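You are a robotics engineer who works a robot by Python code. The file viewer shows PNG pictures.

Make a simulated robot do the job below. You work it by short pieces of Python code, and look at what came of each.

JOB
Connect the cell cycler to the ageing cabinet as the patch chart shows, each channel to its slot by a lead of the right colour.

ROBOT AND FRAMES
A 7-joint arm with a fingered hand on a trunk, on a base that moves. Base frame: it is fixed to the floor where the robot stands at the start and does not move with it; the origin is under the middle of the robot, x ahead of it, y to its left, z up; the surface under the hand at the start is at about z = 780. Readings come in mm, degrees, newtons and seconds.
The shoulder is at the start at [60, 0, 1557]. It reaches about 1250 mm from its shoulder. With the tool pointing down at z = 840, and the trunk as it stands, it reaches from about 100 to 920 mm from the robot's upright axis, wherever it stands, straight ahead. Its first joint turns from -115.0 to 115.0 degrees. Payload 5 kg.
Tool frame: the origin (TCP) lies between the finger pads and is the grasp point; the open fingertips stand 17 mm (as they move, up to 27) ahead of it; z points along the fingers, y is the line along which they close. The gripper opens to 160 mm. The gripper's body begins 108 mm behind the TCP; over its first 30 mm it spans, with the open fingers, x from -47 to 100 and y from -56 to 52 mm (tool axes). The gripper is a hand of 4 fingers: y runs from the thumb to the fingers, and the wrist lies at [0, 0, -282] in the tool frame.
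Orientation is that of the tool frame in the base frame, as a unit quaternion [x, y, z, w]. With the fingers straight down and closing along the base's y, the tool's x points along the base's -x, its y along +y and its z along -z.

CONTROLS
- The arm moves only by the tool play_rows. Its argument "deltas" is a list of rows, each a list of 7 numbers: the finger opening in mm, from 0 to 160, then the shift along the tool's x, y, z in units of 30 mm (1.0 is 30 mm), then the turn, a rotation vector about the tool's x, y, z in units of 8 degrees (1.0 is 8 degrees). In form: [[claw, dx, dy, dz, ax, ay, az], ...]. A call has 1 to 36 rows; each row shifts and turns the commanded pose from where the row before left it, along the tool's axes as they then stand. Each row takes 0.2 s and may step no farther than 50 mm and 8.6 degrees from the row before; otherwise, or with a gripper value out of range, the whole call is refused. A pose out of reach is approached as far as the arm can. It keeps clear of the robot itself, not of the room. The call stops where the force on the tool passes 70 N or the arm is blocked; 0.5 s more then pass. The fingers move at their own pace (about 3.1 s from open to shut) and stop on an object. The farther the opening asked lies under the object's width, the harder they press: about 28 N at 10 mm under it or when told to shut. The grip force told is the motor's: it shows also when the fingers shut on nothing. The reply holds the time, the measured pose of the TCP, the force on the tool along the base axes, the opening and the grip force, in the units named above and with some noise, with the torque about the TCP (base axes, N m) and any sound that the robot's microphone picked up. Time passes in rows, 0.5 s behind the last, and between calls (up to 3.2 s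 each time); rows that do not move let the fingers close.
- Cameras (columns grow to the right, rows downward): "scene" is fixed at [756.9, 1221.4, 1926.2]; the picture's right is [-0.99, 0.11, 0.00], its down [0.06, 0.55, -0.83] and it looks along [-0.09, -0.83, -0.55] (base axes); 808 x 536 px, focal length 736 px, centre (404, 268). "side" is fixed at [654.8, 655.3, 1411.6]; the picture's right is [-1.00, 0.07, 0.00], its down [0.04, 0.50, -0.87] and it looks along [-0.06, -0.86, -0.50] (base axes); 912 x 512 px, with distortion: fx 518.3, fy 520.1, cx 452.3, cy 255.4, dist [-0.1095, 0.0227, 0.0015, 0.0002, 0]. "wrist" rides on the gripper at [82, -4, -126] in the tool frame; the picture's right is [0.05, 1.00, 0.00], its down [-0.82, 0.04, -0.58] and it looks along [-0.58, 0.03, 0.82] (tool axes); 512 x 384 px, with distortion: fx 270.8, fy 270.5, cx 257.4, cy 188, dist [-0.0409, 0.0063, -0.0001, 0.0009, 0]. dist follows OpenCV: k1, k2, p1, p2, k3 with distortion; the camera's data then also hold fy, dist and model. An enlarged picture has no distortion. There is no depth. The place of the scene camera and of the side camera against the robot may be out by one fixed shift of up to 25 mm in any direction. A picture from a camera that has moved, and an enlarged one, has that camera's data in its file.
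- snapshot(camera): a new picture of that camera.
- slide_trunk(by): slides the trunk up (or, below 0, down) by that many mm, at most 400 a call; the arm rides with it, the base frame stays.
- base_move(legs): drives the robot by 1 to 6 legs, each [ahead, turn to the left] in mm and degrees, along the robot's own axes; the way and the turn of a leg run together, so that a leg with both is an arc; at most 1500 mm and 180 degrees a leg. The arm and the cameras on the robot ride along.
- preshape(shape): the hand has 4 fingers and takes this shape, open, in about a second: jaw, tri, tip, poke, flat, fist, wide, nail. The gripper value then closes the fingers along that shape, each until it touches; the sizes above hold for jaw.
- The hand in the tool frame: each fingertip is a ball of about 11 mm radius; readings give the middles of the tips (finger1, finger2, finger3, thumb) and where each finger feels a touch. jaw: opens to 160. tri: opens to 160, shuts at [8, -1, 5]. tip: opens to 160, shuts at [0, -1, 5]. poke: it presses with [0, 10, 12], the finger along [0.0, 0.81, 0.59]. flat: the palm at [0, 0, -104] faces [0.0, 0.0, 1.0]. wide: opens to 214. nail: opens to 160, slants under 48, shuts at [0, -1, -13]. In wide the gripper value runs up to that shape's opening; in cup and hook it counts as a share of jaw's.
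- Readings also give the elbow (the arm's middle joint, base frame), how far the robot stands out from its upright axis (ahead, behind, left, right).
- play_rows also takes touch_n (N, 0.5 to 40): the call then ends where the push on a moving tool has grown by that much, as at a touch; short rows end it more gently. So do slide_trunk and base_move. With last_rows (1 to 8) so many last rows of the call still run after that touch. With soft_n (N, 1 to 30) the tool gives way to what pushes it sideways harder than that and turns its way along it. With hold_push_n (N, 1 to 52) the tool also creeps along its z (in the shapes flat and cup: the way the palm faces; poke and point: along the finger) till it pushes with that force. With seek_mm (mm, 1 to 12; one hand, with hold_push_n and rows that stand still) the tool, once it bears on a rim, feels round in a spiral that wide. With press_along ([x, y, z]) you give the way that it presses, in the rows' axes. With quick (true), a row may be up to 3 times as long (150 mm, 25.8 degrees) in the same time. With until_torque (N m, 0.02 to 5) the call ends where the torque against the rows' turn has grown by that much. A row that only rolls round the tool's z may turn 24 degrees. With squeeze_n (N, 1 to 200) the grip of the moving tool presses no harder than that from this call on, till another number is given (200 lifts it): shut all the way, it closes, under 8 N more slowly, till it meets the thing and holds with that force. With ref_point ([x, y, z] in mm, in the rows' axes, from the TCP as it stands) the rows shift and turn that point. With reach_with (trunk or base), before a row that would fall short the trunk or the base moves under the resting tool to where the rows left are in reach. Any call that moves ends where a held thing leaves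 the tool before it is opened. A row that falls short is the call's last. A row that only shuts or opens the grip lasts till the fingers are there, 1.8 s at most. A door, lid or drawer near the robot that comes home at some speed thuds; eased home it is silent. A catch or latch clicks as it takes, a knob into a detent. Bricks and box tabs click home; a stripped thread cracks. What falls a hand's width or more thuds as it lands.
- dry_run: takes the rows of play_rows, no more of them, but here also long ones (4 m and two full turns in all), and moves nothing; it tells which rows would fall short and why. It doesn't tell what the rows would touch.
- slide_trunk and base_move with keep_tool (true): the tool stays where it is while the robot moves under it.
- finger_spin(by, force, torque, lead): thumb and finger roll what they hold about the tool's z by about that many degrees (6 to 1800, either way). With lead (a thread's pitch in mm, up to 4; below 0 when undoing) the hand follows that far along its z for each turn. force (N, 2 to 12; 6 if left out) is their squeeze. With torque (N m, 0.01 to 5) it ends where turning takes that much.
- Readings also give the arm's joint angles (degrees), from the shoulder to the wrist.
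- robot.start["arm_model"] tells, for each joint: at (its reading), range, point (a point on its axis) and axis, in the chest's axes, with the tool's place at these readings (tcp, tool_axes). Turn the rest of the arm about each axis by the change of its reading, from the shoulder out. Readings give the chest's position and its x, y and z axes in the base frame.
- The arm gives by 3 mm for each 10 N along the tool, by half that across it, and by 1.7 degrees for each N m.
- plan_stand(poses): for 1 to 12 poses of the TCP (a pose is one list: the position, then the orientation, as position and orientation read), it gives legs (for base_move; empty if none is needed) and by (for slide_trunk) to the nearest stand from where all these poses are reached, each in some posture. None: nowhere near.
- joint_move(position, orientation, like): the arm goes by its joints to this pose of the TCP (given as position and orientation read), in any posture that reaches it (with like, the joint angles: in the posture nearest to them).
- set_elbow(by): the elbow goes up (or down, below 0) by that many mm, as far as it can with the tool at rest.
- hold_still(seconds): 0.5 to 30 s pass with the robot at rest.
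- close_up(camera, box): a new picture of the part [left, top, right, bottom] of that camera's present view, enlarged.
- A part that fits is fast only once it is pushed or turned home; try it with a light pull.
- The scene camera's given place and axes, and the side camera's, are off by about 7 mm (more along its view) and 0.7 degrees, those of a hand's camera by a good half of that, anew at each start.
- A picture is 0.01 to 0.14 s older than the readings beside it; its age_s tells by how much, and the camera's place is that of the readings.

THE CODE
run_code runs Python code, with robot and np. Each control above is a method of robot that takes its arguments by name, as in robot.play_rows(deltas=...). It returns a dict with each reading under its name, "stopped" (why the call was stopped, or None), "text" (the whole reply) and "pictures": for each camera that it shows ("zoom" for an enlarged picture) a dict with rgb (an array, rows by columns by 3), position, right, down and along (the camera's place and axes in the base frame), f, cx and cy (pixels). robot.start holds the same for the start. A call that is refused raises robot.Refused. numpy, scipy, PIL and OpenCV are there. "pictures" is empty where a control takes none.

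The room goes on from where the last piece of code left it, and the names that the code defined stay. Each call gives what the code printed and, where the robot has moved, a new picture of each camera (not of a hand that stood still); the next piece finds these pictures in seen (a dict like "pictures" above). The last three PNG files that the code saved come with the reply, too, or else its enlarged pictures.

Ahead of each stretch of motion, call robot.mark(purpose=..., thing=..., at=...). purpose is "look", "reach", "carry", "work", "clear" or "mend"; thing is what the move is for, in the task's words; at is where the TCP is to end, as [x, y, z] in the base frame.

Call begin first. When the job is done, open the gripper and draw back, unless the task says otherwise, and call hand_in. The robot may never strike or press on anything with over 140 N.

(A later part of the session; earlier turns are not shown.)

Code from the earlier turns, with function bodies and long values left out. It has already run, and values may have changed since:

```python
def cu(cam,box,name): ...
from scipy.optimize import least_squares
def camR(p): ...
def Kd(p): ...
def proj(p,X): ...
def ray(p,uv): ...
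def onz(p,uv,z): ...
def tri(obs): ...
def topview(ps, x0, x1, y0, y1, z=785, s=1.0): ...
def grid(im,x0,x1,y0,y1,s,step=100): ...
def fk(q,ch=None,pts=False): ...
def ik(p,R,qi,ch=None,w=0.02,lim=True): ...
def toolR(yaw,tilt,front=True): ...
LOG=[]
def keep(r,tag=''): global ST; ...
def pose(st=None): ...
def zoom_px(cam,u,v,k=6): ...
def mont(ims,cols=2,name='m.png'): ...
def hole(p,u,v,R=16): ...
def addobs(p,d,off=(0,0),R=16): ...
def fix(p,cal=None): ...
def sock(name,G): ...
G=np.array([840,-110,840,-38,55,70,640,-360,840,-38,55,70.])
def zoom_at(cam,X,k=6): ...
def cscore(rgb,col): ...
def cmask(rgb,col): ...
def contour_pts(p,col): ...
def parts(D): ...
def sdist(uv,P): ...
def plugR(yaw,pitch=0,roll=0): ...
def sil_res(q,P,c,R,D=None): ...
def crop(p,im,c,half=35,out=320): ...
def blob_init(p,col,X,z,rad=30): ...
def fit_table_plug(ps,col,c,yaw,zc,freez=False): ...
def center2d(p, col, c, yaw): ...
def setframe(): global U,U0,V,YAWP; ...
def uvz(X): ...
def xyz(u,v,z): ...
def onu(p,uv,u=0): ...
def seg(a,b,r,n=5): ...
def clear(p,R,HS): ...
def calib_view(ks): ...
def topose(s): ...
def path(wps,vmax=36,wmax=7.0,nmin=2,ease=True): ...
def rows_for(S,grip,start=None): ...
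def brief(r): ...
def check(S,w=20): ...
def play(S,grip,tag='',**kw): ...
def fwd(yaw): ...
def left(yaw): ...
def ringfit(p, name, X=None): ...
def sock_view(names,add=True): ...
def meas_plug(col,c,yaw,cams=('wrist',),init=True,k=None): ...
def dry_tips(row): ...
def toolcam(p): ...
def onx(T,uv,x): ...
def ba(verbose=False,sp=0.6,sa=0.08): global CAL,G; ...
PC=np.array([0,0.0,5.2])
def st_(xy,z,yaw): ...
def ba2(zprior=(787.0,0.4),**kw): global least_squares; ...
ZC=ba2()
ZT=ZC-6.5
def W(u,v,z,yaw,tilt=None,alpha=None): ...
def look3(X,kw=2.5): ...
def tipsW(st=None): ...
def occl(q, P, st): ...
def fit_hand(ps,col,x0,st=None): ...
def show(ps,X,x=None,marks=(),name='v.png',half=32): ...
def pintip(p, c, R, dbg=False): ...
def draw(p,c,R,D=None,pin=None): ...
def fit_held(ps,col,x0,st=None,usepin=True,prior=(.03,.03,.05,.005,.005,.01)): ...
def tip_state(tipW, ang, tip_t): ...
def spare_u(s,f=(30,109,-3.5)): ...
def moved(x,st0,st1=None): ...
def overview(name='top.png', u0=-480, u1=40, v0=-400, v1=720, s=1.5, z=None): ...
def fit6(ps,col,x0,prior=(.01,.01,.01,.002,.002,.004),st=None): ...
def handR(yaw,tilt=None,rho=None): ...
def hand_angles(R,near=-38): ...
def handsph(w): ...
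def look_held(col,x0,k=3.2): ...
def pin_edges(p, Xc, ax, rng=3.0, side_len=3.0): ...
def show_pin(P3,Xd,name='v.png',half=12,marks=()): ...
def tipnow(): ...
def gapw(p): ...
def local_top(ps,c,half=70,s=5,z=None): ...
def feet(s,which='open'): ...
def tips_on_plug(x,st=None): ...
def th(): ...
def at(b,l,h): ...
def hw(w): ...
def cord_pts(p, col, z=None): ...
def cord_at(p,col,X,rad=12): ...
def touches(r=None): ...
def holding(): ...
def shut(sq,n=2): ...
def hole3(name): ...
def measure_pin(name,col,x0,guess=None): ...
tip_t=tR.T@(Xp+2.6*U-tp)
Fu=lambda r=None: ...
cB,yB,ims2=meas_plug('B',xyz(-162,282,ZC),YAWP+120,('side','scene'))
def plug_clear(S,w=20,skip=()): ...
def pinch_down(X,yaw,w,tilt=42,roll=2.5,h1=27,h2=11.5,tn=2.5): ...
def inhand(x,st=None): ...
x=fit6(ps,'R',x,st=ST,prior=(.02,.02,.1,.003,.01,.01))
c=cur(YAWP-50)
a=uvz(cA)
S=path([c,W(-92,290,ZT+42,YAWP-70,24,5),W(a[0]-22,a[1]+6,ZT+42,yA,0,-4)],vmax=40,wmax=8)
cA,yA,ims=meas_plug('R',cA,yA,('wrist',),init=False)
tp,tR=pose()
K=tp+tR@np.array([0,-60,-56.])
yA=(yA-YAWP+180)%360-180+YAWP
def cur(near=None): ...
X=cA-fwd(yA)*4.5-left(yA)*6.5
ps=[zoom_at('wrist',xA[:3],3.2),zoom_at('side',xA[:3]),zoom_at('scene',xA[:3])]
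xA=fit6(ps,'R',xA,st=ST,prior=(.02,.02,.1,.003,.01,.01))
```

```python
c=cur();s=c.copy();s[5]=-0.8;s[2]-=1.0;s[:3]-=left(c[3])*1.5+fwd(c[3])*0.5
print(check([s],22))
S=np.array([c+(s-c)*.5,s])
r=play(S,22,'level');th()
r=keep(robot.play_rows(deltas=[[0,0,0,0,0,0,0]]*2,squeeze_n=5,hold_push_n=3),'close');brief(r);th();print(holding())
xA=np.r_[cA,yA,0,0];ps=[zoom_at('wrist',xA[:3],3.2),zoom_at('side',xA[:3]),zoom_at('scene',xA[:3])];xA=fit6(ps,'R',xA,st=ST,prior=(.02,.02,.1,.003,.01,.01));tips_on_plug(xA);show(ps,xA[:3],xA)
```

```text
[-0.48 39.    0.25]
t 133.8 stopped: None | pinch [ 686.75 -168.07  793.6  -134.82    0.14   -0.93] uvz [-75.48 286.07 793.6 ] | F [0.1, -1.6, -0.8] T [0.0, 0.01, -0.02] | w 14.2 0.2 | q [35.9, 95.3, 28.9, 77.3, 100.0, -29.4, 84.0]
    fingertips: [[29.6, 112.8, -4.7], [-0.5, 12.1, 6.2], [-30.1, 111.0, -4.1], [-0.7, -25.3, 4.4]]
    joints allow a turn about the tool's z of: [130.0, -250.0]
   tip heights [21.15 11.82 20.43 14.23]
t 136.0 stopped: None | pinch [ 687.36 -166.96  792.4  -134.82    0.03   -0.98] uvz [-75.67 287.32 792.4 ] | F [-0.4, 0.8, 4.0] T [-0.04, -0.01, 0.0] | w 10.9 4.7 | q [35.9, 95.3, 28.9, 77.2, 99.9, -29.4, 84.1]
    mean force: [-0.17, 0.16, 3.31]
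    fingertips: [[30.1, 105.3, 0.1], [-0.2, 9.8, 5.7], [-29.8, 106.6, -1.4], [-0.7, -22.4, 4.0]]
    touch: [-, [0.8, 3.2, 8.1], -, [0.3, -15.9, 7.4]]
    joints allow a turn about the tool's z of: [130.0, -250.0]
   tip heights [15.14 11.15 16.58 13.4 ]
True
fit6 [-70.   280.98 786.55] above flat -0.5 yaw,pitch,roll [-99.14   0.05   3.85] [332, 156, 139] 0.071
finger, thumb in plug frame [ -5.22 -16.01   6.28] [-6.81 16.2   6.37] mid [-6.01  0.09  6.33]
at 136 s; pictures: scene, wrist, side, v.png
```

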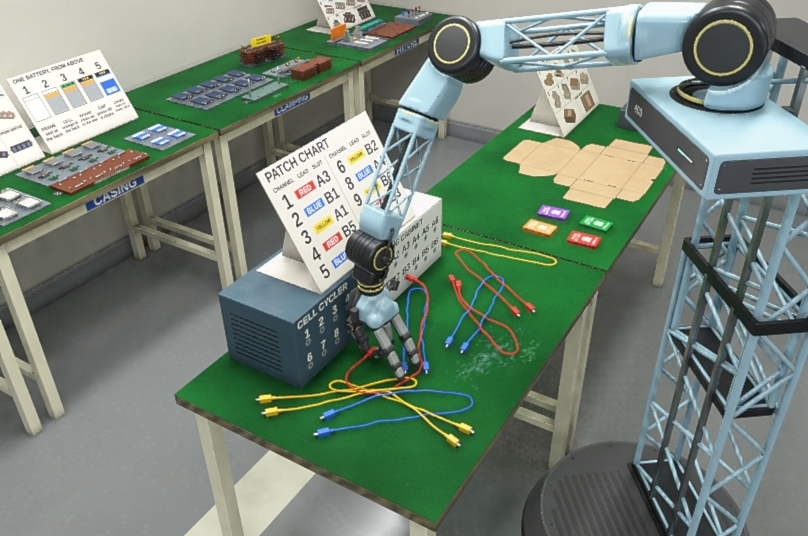

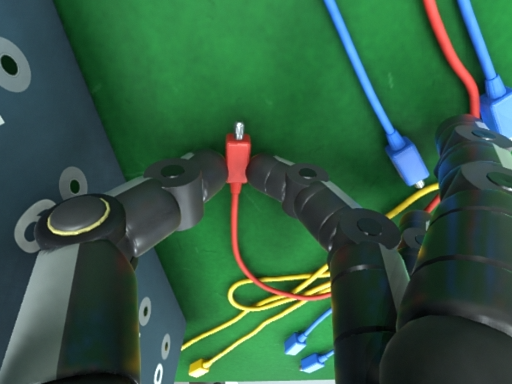

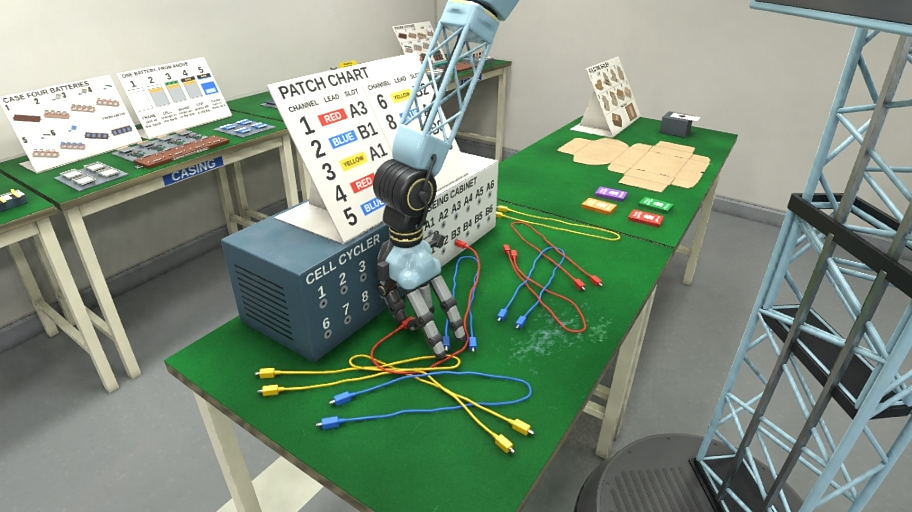

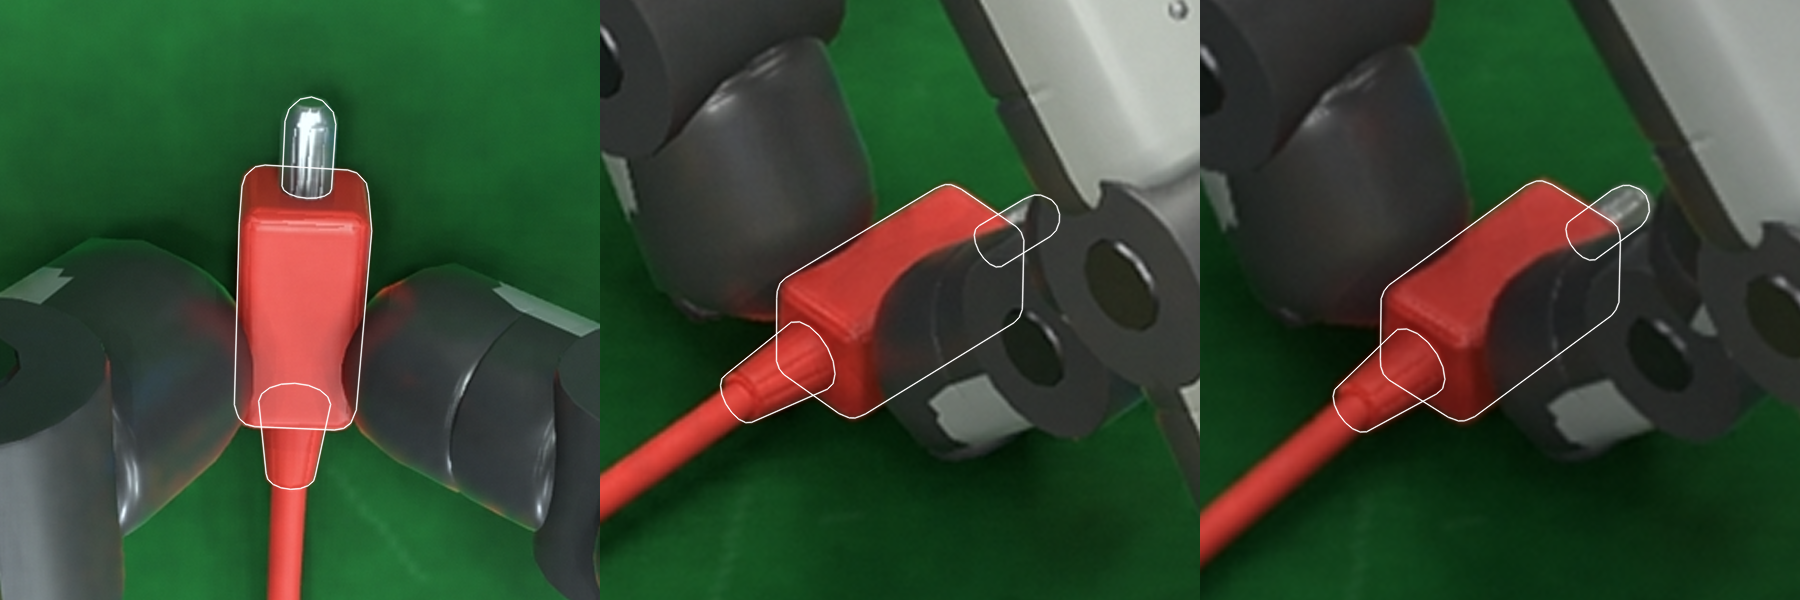

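```python
cB,yB,ims=meas_plug('B',cB,yB,('wrist',),init=False,k=3)
ct=inhand(xA);c=cur()
yS=YAWP-76
T=cB+fwd(yB+180)*4+[0,0,13]
sE=tip_state(T+[0,0,-.5],np.array([yS,0,0.]),ct);sE[2]=c[2]+13
s0=c.copy();s0[2]+=12;s0[:3]-=U*8;s0[5]=0
s2=sE.copy();s2[2]+=9;s2[:3]+=U*10
S=path([c,s0,s2,sE],vmax=30);print(len(S),check(S),uvz(sE[:3]))
robot.mark(purpose='carry',thing='red lead plug, rested on the blue plug to lean the hand',at=topose(sE)[0].tolist())
st0=ST
r=play(S,0,'hop',squeeze_n=5);th();print(holding())
x=moved(xA,st0);ps=[zoom_at('wrist',x[:3],3.2),zoom_at('side',x[:3]),zoom_at('scene',x[:3])];x=fit6(ps,'R',x,st=ST,prior=(.02,.02,.1,.003,.01,.01));tips_on_plug(x);show(ps,x[:3],x)
```

```text
plug [ 616.37 -110.98  787.08] 88.0 res 0.07 uvz [-166.07  288.33  787.08]
7 [ 4.71 39.49  6.9 ] [-171.22  288.96  805.4 ]
t 137.9 stopped: None | pinch [ 611.59 -108.48  804.9  -113.51   -0.13    0.19] uvz [-171.39  287.39  804.9 ] | F [0.4, -0.2, 1.8] T [0.01, -0.04, 0.01] | w 10.9 4.6 | q [32.5, 90.8, 24.1, 91.3, 85.7, -24.1, 85.4]
    fingertips: [[29.7, 99.7, 1.3], [-0.2, 9.8, 5.7], [-30.3, 99.8, 2.0], [-0.7, -22.4, 4.0]]
    touch: [-, [-0.4, 2.3, 4.1], -, [-0.1, -11.5, 4.6]]
    joints allow a turn about the tool's z of: [90.0, -260.0]
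   tip heights [28.49 23.85 27.92 25.45]
True
fit6 [-164.48  285.18  800.21] above flat 13.1 yaw,pitch,roll [-78.52   0.22   3.08] [332, 174, 138] 0.076
finger, thumb in plug frame [ -3.27 -15.87   5.1 ] [-5.24 16.32  4.97] mid [-4.26  0.22  5.03]
at 138 s; pictures: scene, wrist, side, v.png
```

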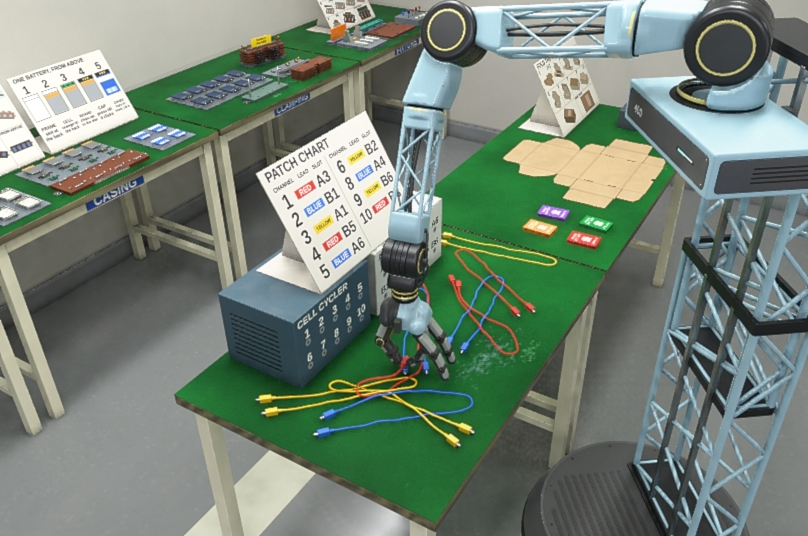

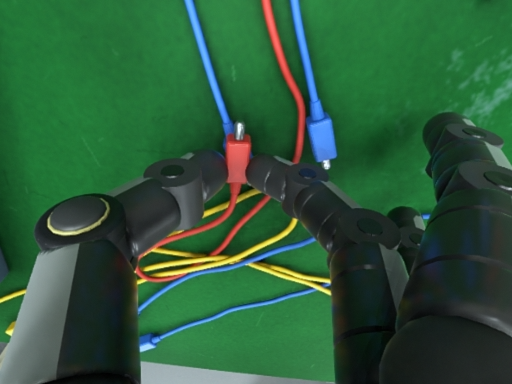

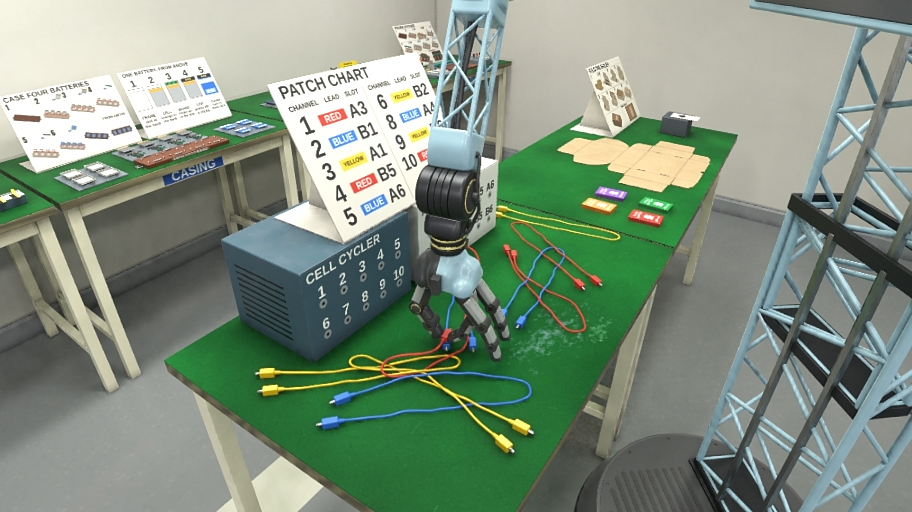

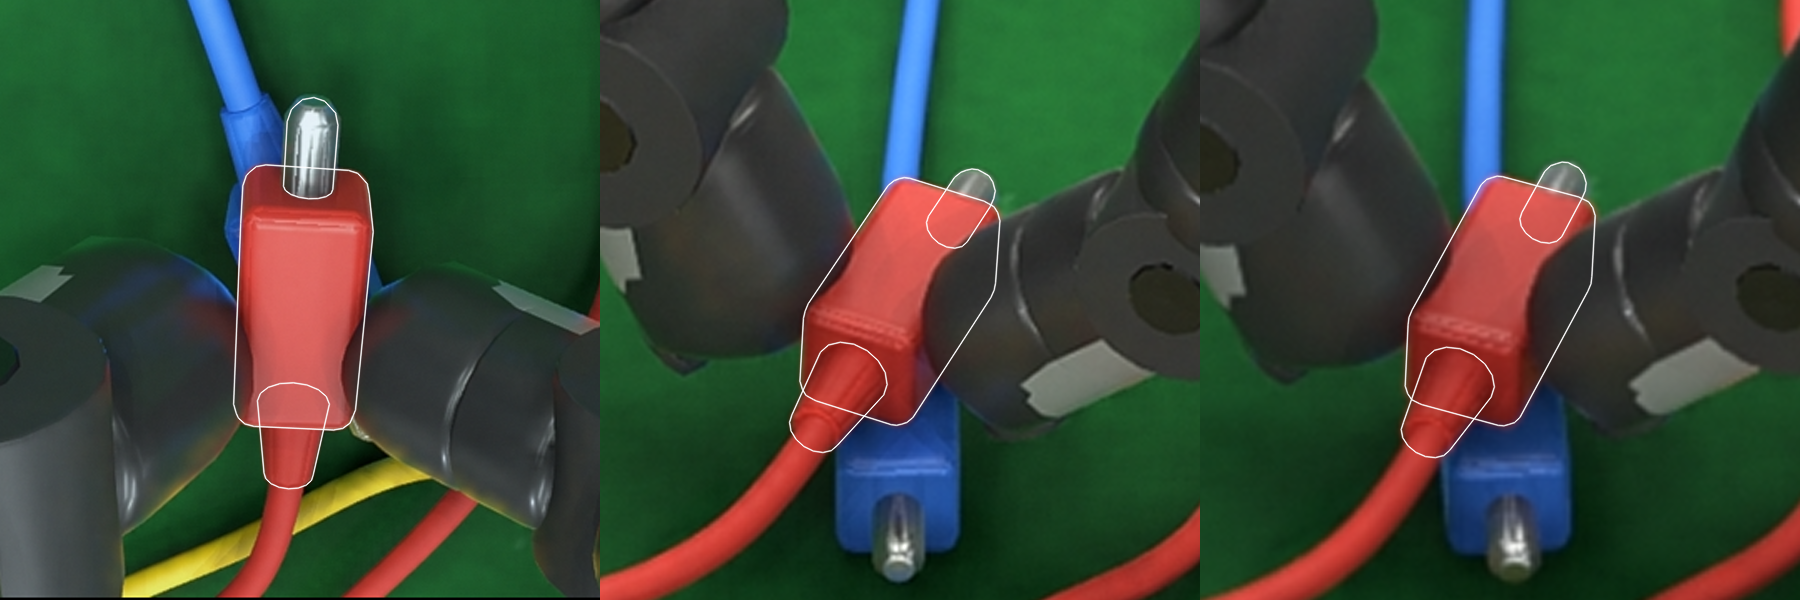

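```python
c=cur();x_b=x.copy();st0=ST
n=6;S=np.array([c+np.array([0,0,-3.5*t,0,46*t,6.5*t]) for t in np.arange(1,n+1)/n])
robot.mark(purpose='work',thing='red lead plug, leaning the hand for plugging',at=topose(S[-1])[0].tolist())
r=play(S,0,'lean',squeeze_n=1.5);th();print(holding())
ps=[zoom_at('wrist',x[:3],3.2),zoom_at('side',x[:3]),zoom_at('scene',x[:3])];x=fit6(ps,'R',x,st=ST,prior=(.02,.02,.1,.003,.01,.01));tips_on_plug(x);show(ps,x[:3],x)
```

```text
t 139.6 stopped: None | pinch [ 612.24 -107.16  801.41 -113.41   45.91    6.51] uvz [-171.67  288.83  801.41] | F [-0.6, -0.6, -0.5] T [0.01, 0.0, 0.01] | w 8.0 1.2 | q [8.1, 103.3, 22.2, 62.4, 107.8, -70.7, 73.6]
    fingertips: [[29.4, 116.7, -8.1], [-0.2, 9.8, 5.7], [-29.6, 116.6, -7.7], [-0.1, -21.1, 3.7]]
    touch: [-, [1.1, 2.4, 6.8], -, [-2.3, -12.1, 3.0]]
    joints allow a turn about the tool's z of: [100.0, -240.0]
   tip heights [64.22 21.45 21.83 19.4 ]
True
fit6 [-167.94  288.96  812.33] above flat 25.2 yaw,pitch,roll [-85.77  10.79  -2.96] [295, 0, 0] 0.042
finger, thumb in plug frame [ -0.19 -12.79 -11.13] [ -7.15  17.38 -10.32] mid [ -3.67   2.3  -10.73]
at 140 s; pictures: scene, wrist, side, v.png
```

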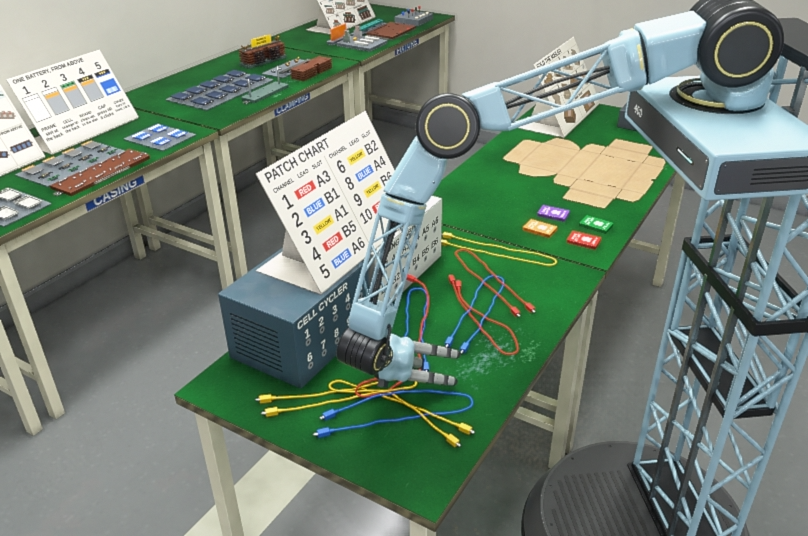

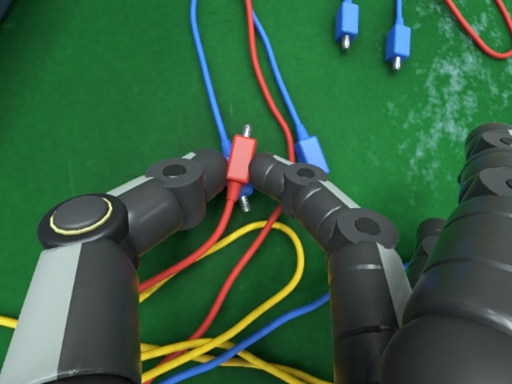

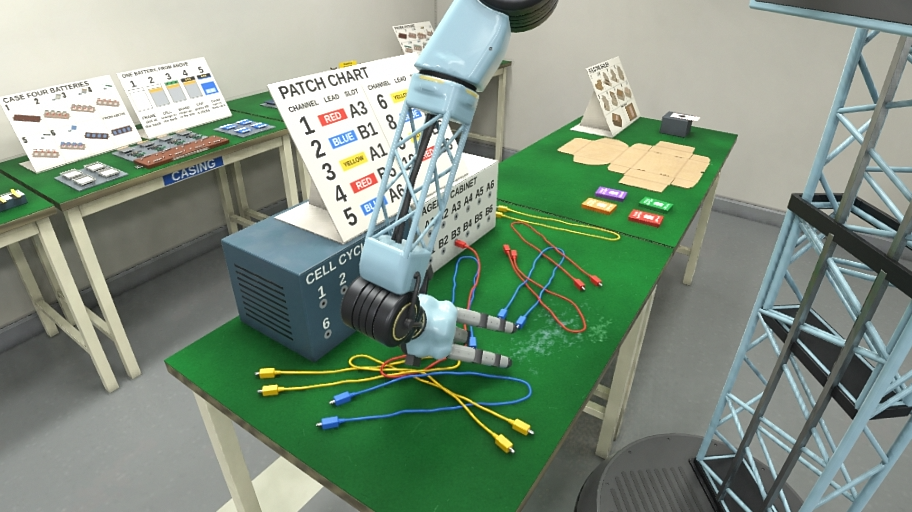

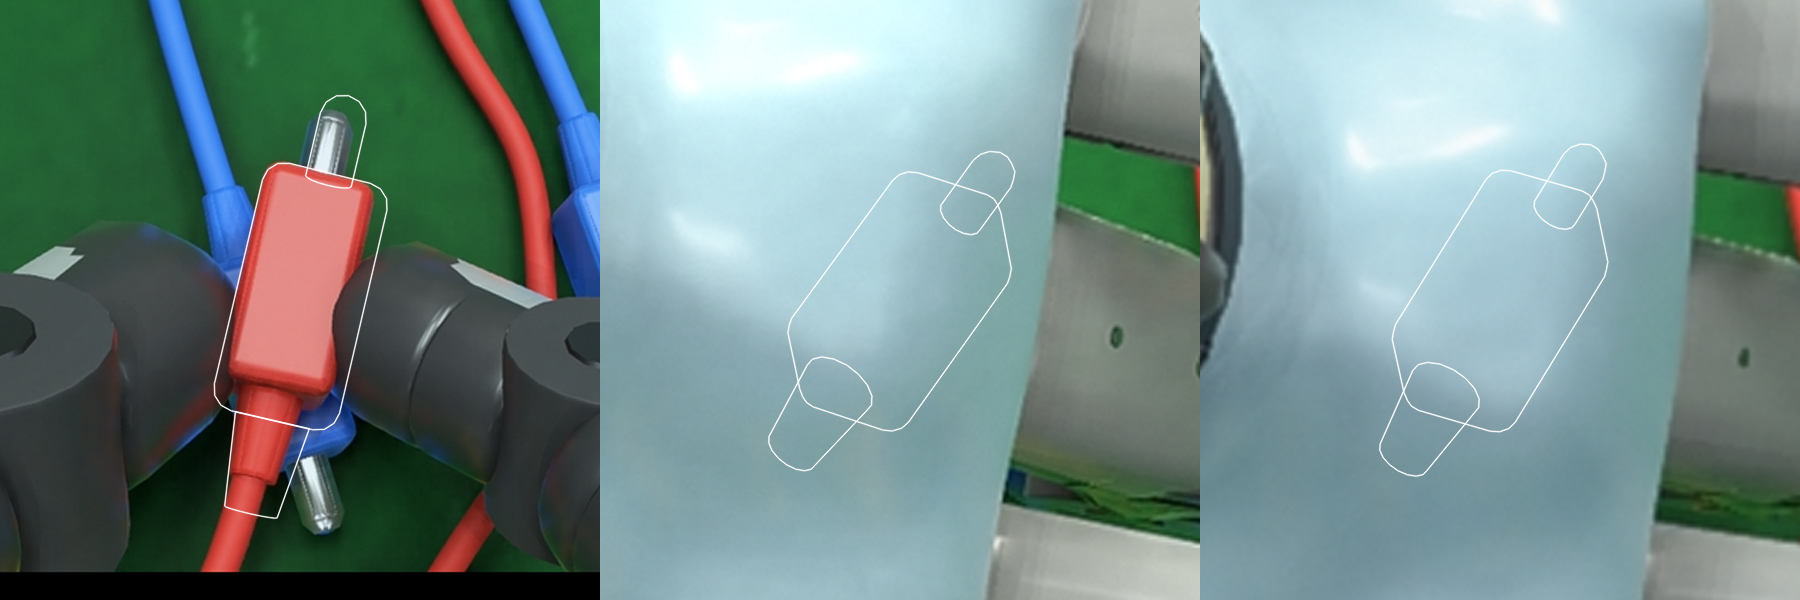

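```python
def fitm(ps,col,x0,st=None,dyaw=(-12,0,12),dpit=(0,15),dx=(-3,0,3),zprior=.15,verbose=True):
    Q=[fix(p) for p in ps];CP=[contour_pts(p,col) for p in ps]
    if st is not None: CP=[P[~occl(q,P,st)] for q,P in zip(Q,CP)]
    x0=np.array(x0,float);pr=np.array([.01,.01,zprior,.002,.004,.008]);res=[]
    CP=[P[np.abs(sil_res(q,P,x0[:3],plugR(*x0[3:])))<9] if len(P) else P for q,P in zip(Q,CP)]
    CP=[P[::max(1,len(P)//260)] for P in CP]
    def run(x,stages):
        for band,fs in stages:
            Ps=[P[np.abs(sil_res(q,P,x[:3],plugR(*x[3:])))<band] if len(P) else P for q,P in zip(Q,CP)]
            f=lambda y:np.concatenate([sil_res(q,P,y[:3],plugR(*y[3:])) for q,P in zip(Q,Ps) if len(P)]+[(y-x0)*pr*(4 if band>2 else 1)])
            x=least_squares(f,x,loss='cauchy',f_scale=fs,max_nfev=25).x
        r=np.concatenate([sil_res(q,P,x[:3],plugR(*x[3:])) for q,P in zip(Q,CP) if len(P)])
        return np.exp(-(r/.25)**2).sum(),x
    for a in dyaw:
        for b in dpit:
            for d in dx:
                x=x0+np.r_[fwd(x0[3])*d,a,b,0];res.append(run(x,((3,1),(1.2,.3))))
    sc,x=max(res,key=lambda r:r[0]);sc,x=run(x,((.8,.2),))
    if verbose: print('fit',uvz(x[:3]).round(2),'above flat',round(x[2]-ZC,1),'yaw,pitch,roll',(x[3:]-[YAWP,0,0]).round(1),'inliers',round(sc),[len(P) for P in CP])
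    return x
import time;t0=time.time()
x=fitm(ps[:1],'R',x_b+[0,0,0,-6,0,0],ST);print(time.time()-t0);tips_on_plug(x);show(ps[:1],x[:3],x)
```

```text
fit [-167.25  283.49  798.13] above flat 11.0 yaw,pitch,roll [-85.5   3.5   0.2] inliers 177 [265]
7.83812689781189
finger, thumb in plug frame [ -3.57 -13.59   4.18] [-10.22  16.6    2.41] mid [-6.9  1.5  3.3]
at 140 s; pictures: v.png
```

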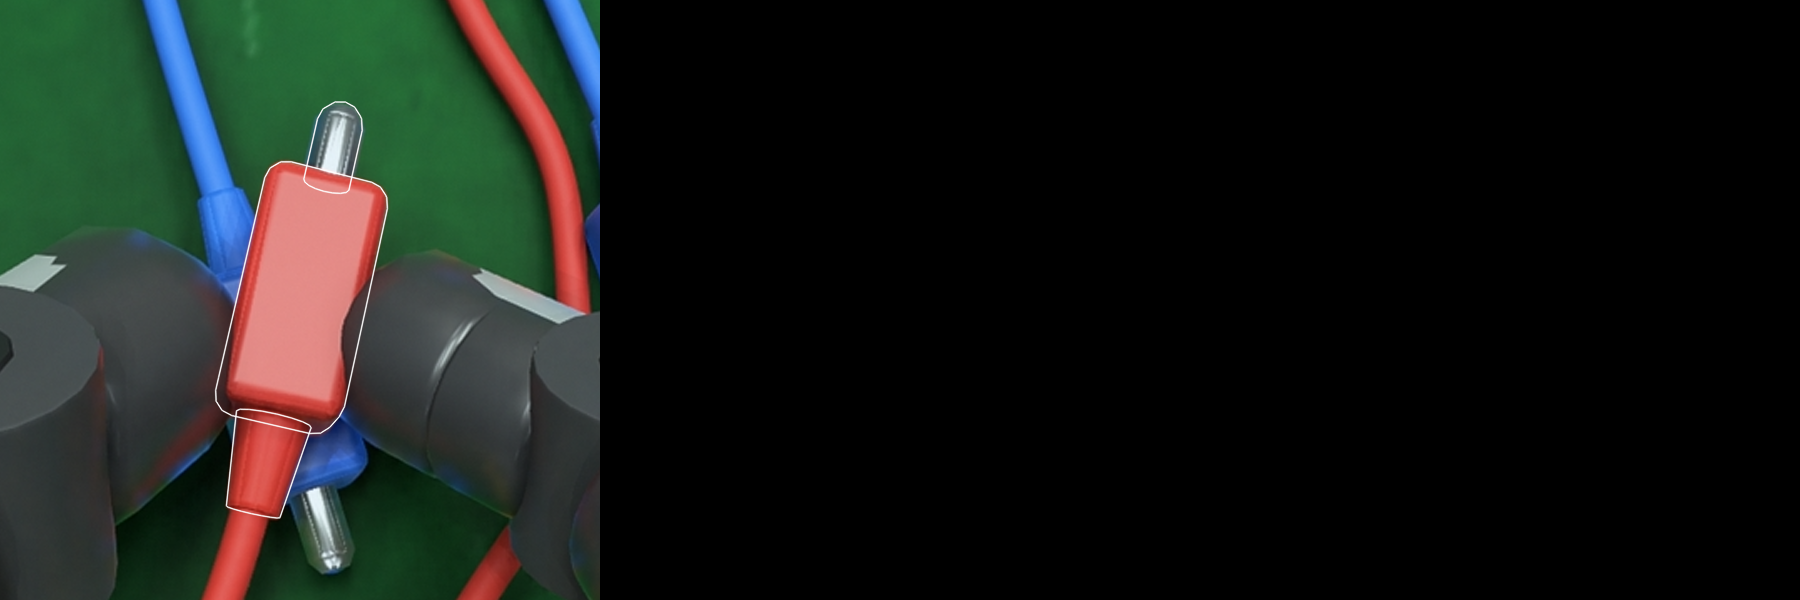

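```python
c=cur();x_b=x.copy()
n=2;S=np.array([c+np.array([0,0,-2*t,-6*t,7*t,1*t]) for t in np.arange(1,n+1)/n])
r=play(S,0,'lean',squeeze_n=7);th();print(holding())
ps=[zoom_at('wrist',x[:3],3.2)];x=fitm(ps,'R',x+[0,0,1,0,0,0],ST,dyaw=(-6,4),dx=(-2,2));tips_on_plug(x);show(ps,x[:3],x)
```

```text
t 140.6 stopped: None | pinch [ 612.71 -106.73  799.31 -119.32   53.19    7.4 ] uvz [-171.56  289.46  799.31] | F [0.0, -0.1, 0.8] T [-0.05, 0.0, -0.04] | w 6.4 7.4 | q [5.1, 109.1, 22.9, 49.7, 112.5, -80.7, 70.0]
    fingertips: [[30.0, 101.5, 1.4], [0.3, 7.8, 5.4], [-29.3, 103.1, 0.5], [0.3, -18.8, 2.9]]
    touch: [-, [1.1, 2.4, 6.1], -, [-0.8, -10.5, 4.0]]
    joints allow a turn about the tool's z of: [120.0, -110.0]
   tip heights [57.88 19.85 11.54 17.91]
True
fit [-166.58  282.75  797.12] above flat 10.0 yaw,pitch,roll [-85.4   6.7  -1.5] inliers 302 [439]
finger, thumb in plug frame [ -5.82 -12.21   3.71] [-9.74 14.2   2.9 ] mid [-7.78  1.    3.3 ]
at 141 s; pictures: scene, wrist, side, v.png
```

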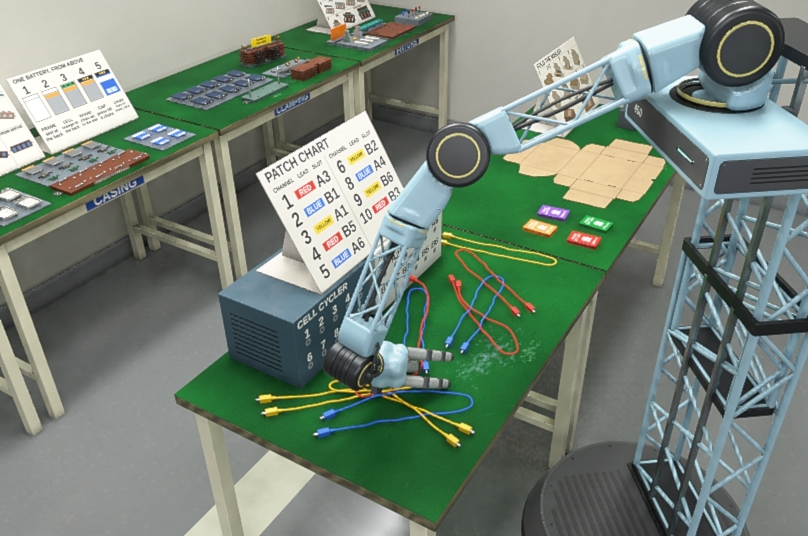

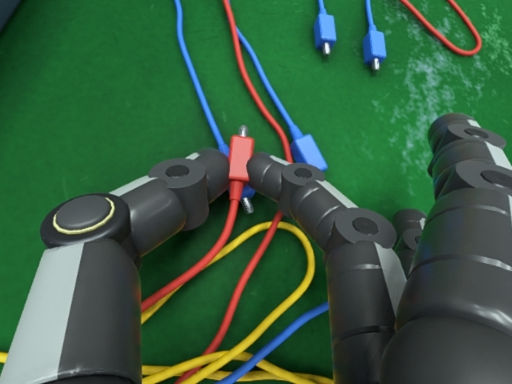

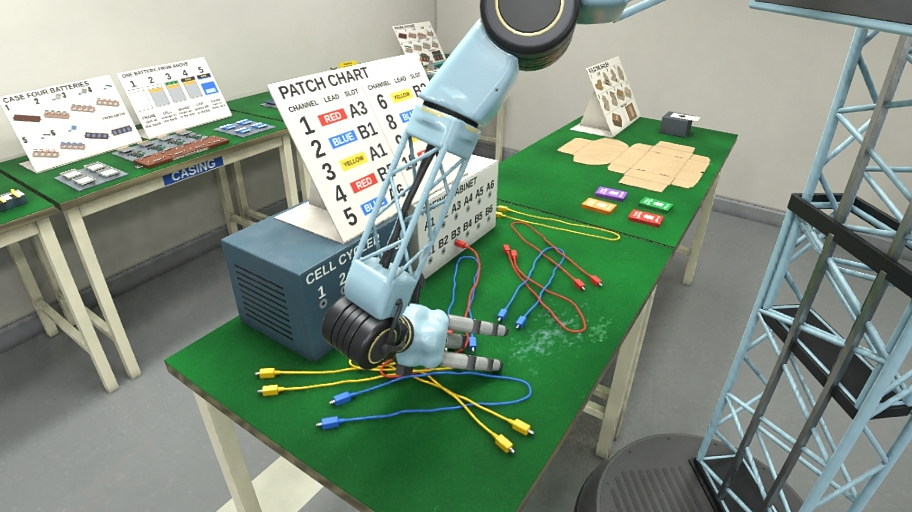

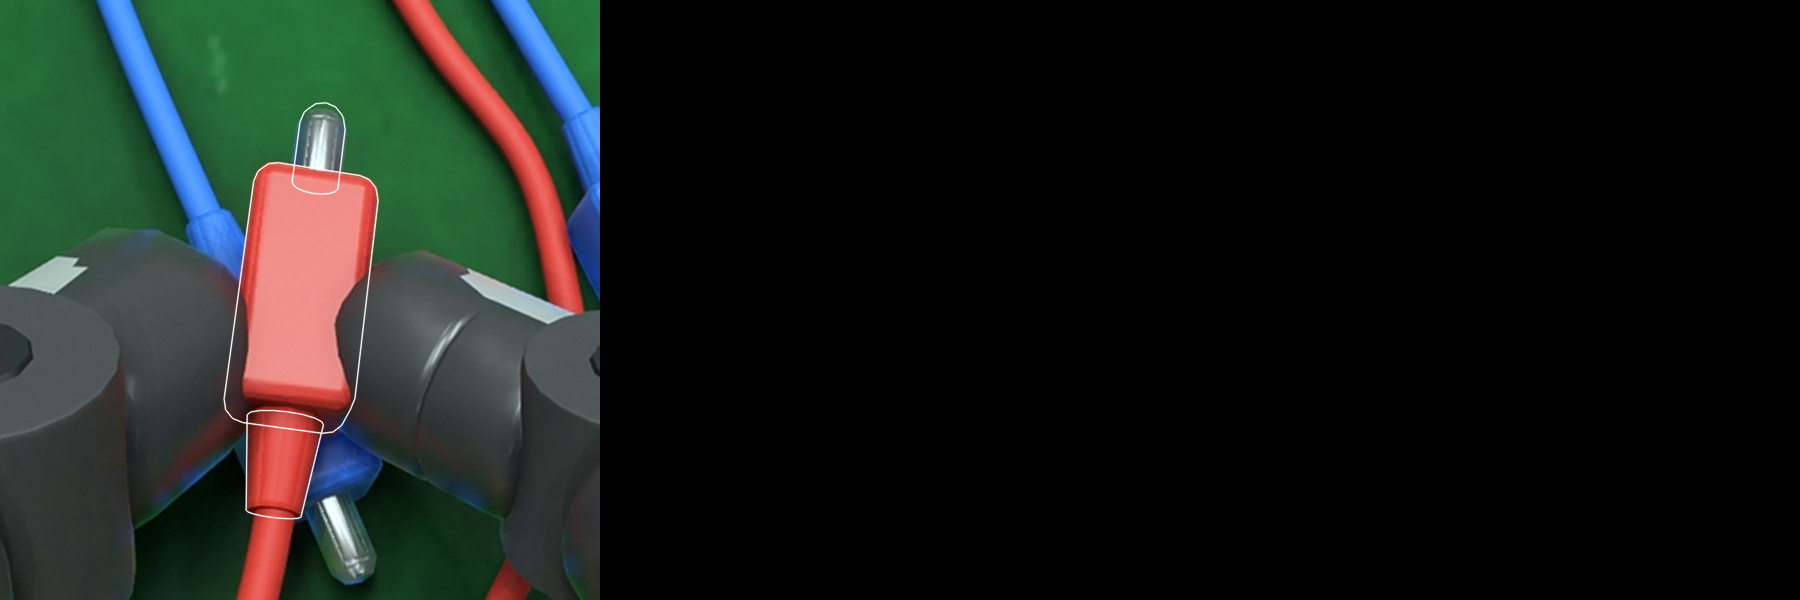

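```python
def plug_in_hand(x,st=None):
    tp,tR=pose(st);Rp=plugR(*x[3:]);return tR.T@(x[:3]+Rp[:,0]*22.6-tp),tR.T@Rp[:,0]
def aim(name,x,gap=6,roll=3.,tlim=(46,60),yawh=None):
    tip_t,ax_t=plug_in_hand(x)
    best=min(np.arange(tlim[0],tlim[1]+.1,.5),key=lambda t:abs((handR(YAWP,t,roll)@ax_t)[2]))
    d=handR(YAWP,best,roll)@ax_t;mis=np.degrees(np.arctan2(d@V,d@U));pit=np.degrees(np.arcsin(d[2]))
    yh=np.clip(-mis*.6-2,-8,1) if yawh is None else yawh
    s=tip_state(sock(name,G)-U*gap,np.array([YAWP+yh,best,roll]),tip_t)
    print('aim: tilt',best,'hand yaw',round(yh,1),'plug yaw',round(yh+mis,1),'pitch',round(pit,1),'pinch',uvz(s[:3]).round(1))
    return s
c=cur();sE=aim('10',x);a=uvz(sE[:3]);b=uvz(c[:3])
S=path([c,W(b[0]+3,b[1]-2,ZT+40,c[3]+8,51,8),W(-105,250,ZT+52,YAWP-30,49,6),W(a[0]-16,a[1]+1,a[2]+1,sE[3]-2,sE[4],sE[5]),sE],vmax=34,wmax=7.5)
print(len(S),check(S),plug_clear(S).min())
robot.mark(purpose='carry',thing='red lead plug to channel 10',at=topose(sE)[0].tolist())
st0=ST;x0=x.copy()
r=play(S,0,'carry',squeeze_n=7);print(holding())
x=moved(x0,st0);x,Xp=measure_pin('10','R',x);tips_on_plug(x)
```

```text
aim: tilt 46.5 hand yaw 0.7 plug yaw -3.8 pitch -0.2 pinch [-35.6 217.2 825.3]
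14 [15.38 71.33 10.57] 79.0
t 144.1 stopped: None | pinch [ 674.41 -247.3   825.42  -36.95   46.48    2.77] uvz [-36.89 215.77 825.42] | F [0.8, 0.4, 0.4] T [0.0, 0.02, 0.0] | w 6.4 6.8 | q [8.0, 94.4, -5.7, 94.4, 23.7, -51.6, 98.3]
    fingertips: [[30.2, 97.3, 3.7], [0.3, 7.8, 5.4], [-30.0, 94.9, 5.3], [-0.3, -19.4, 4.5]]
    touch: [-, [1.0, 2.5, 5.8], -, [-0.7, -11.2, 4.3]]
    joints allow a turn about the tool's z of: [120.0, -100.0]
True
fit6 [-31.27 221.55 825.13] above flat 38.0 yaw,pitch,roll [-4.07  4.71  2.91] [338, 63, 70] 0.105
pin centre - hole [-10.03  -0.91   1.07] ray misses [0.05 0.05 0.01] scores 0.93 [0.88, 0.58] dt 2.0 view offset [-1.01  1.14 -0.52]
finger, thumb in plug frame [ -4.13 -13.82   1.79] [-7.52 13.1  -0.43] mid [-5.82 -0.36  0.68]
at 144 s; pictures: scene, wrist, side, v.png
```

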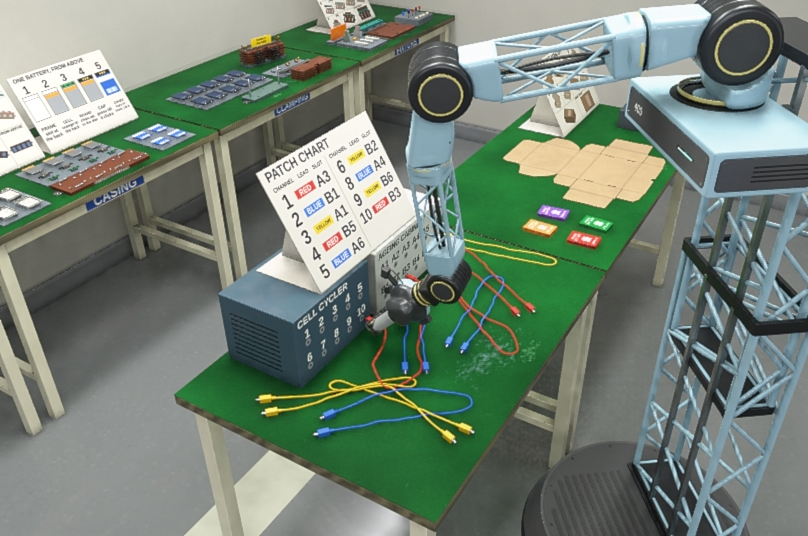

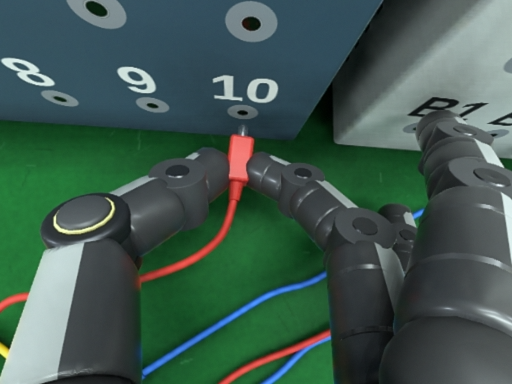

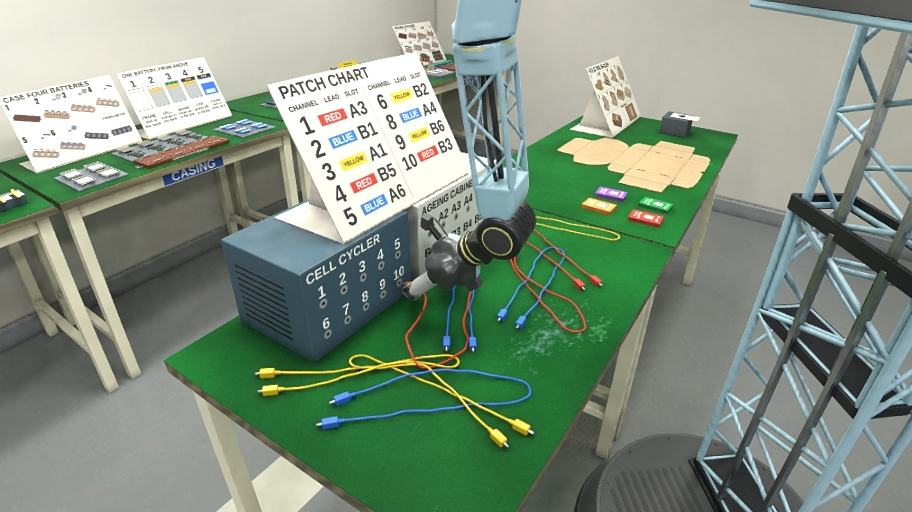

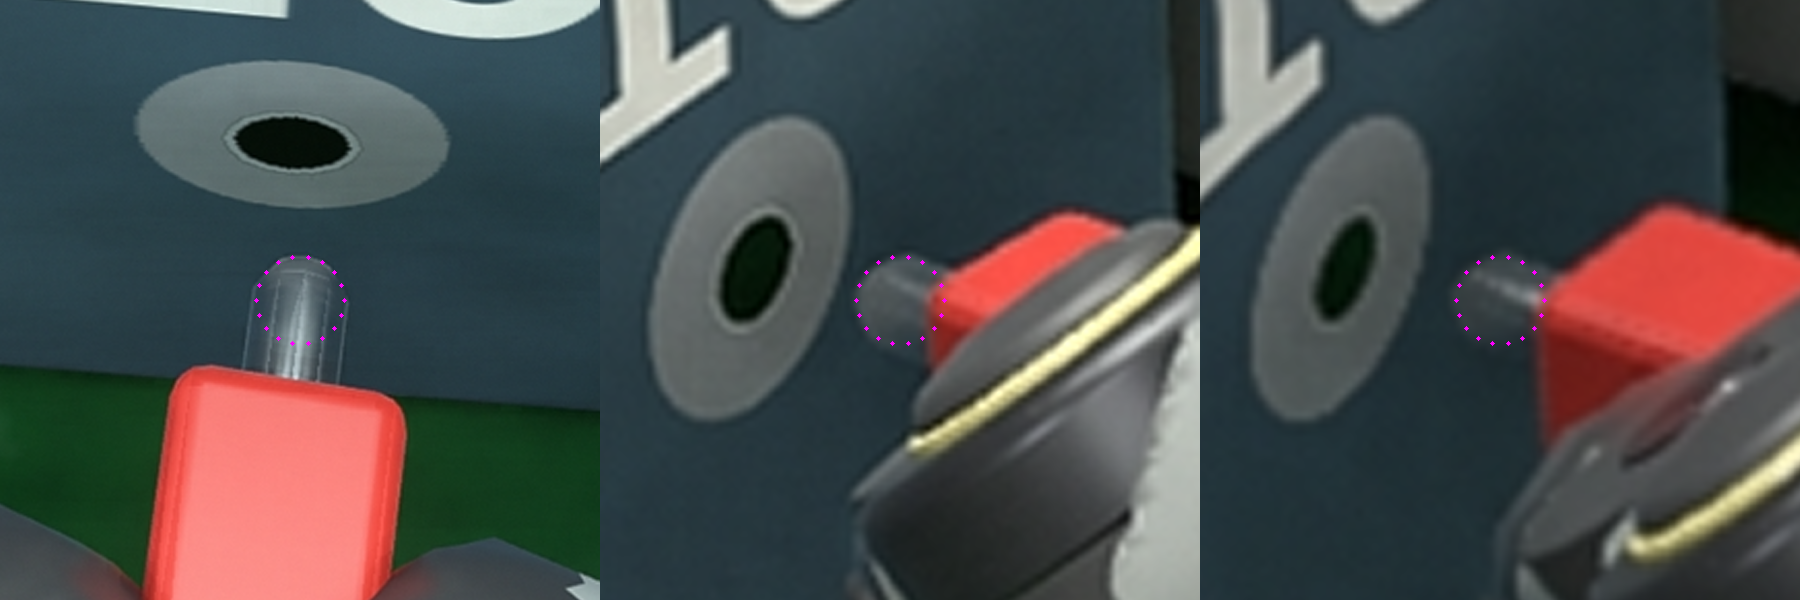

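```python
def pinchpt(st=None): return tipsW(st)[[1,3]].mean(0)
def start_pin(name,x,Xp,ang,depth=4.5,tn=6,sq=8):
    global tip_t
    tp,tR=pose();ax=plugR(*x[3:])[:,0];tip_t=tR.T@(Xp+2.6*ax-tp);c=cur();H=sock(name,G)
    gap=-uvz(Xp+2.6*ax)[0]+uvz(H)[0];ang=np.array(ang,float)
    us=[-gap*.55,-min(1.5,gap*.2),depth*.35,depth*.7,depth];fr=[.7,1,1,1,1]
    T0=Xp+2.6*ax+U*gap
    S=np.array([tip_state(T0+(H-T0)*f+U*u,c[3:]+(ang-c[3:])*f,tip_t) for u,f in zip(us,fr)])
    robot.mark(purpose='work',thing='plug into socket '+name,at=topose(S[-1])[0].tolist())
    st0=ST;r=play(S,0,'feed',touch_n=tn,squeeze_n=sq);print('F uvz',Fu(),'tip-hole (rigid)',uvz(tipnow())-uvz(H),'spare u',uvz(tipsW()[0])[0]+11)
    return moved(x,st0)
def look_plug(name,col,x,half=25):
    H=sock(name,G);ps=[zoom_at('wrist',H-12*U,3.2),zoom_at('side',H),zoom_at('scene',H)]
    x=fit6(ps,col,x,st=ST,prior=(.02,.02,.1,.003,.01,.01));show(ps,H-10*U,x,half=half);print('centre - hole',uvz(x[:3])-uvz(H));return x
x=start_pin('10',x,Xp,[YAWP-2.5,48,3]);x=look_plug('10','R',x)
```

```text
t 145.3 stopped: None | pinch [ 685.03 -250.14  822.53  -40.31   48.03    2.91] uvz [-26.74 220.02 822.53] | F [-2.5, 2.6, 0.5] T [0.03, 0.02, 0.06] | w 5.0 7.5 | q [7.3, 95.2, -5.2, 91.9, 28.7, -51.3, 96.9]
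    fingertips: [[30.5, 96.3, 3.5], [0.3, 7.8, 5.4], [-30.0, 94.9, 5.3], [-0.3, -19.4, 4.5]]
    touch: [-, [1.2, 0.8, 6.2], -, [-0.9, -11.2, 4.2]]
    joints allow a turn about the tool's z of: [120.0, -100.0]
F uvz [-3.57  0.53  0.5 ] tip-hole (rigid) [ 2.85  1.46 -0.83] spare u -1.0903917154165583
fit6 [-20.21 223.15 823.37] above flat 36.3 yaw,pitch,roll [-7.85  0.31 -1.34] [346, 69, 78] 0.088
centre - hole [-20.19   3.29   0.89]
at 145 s; pictures: scene, wrist, side, v.png
```

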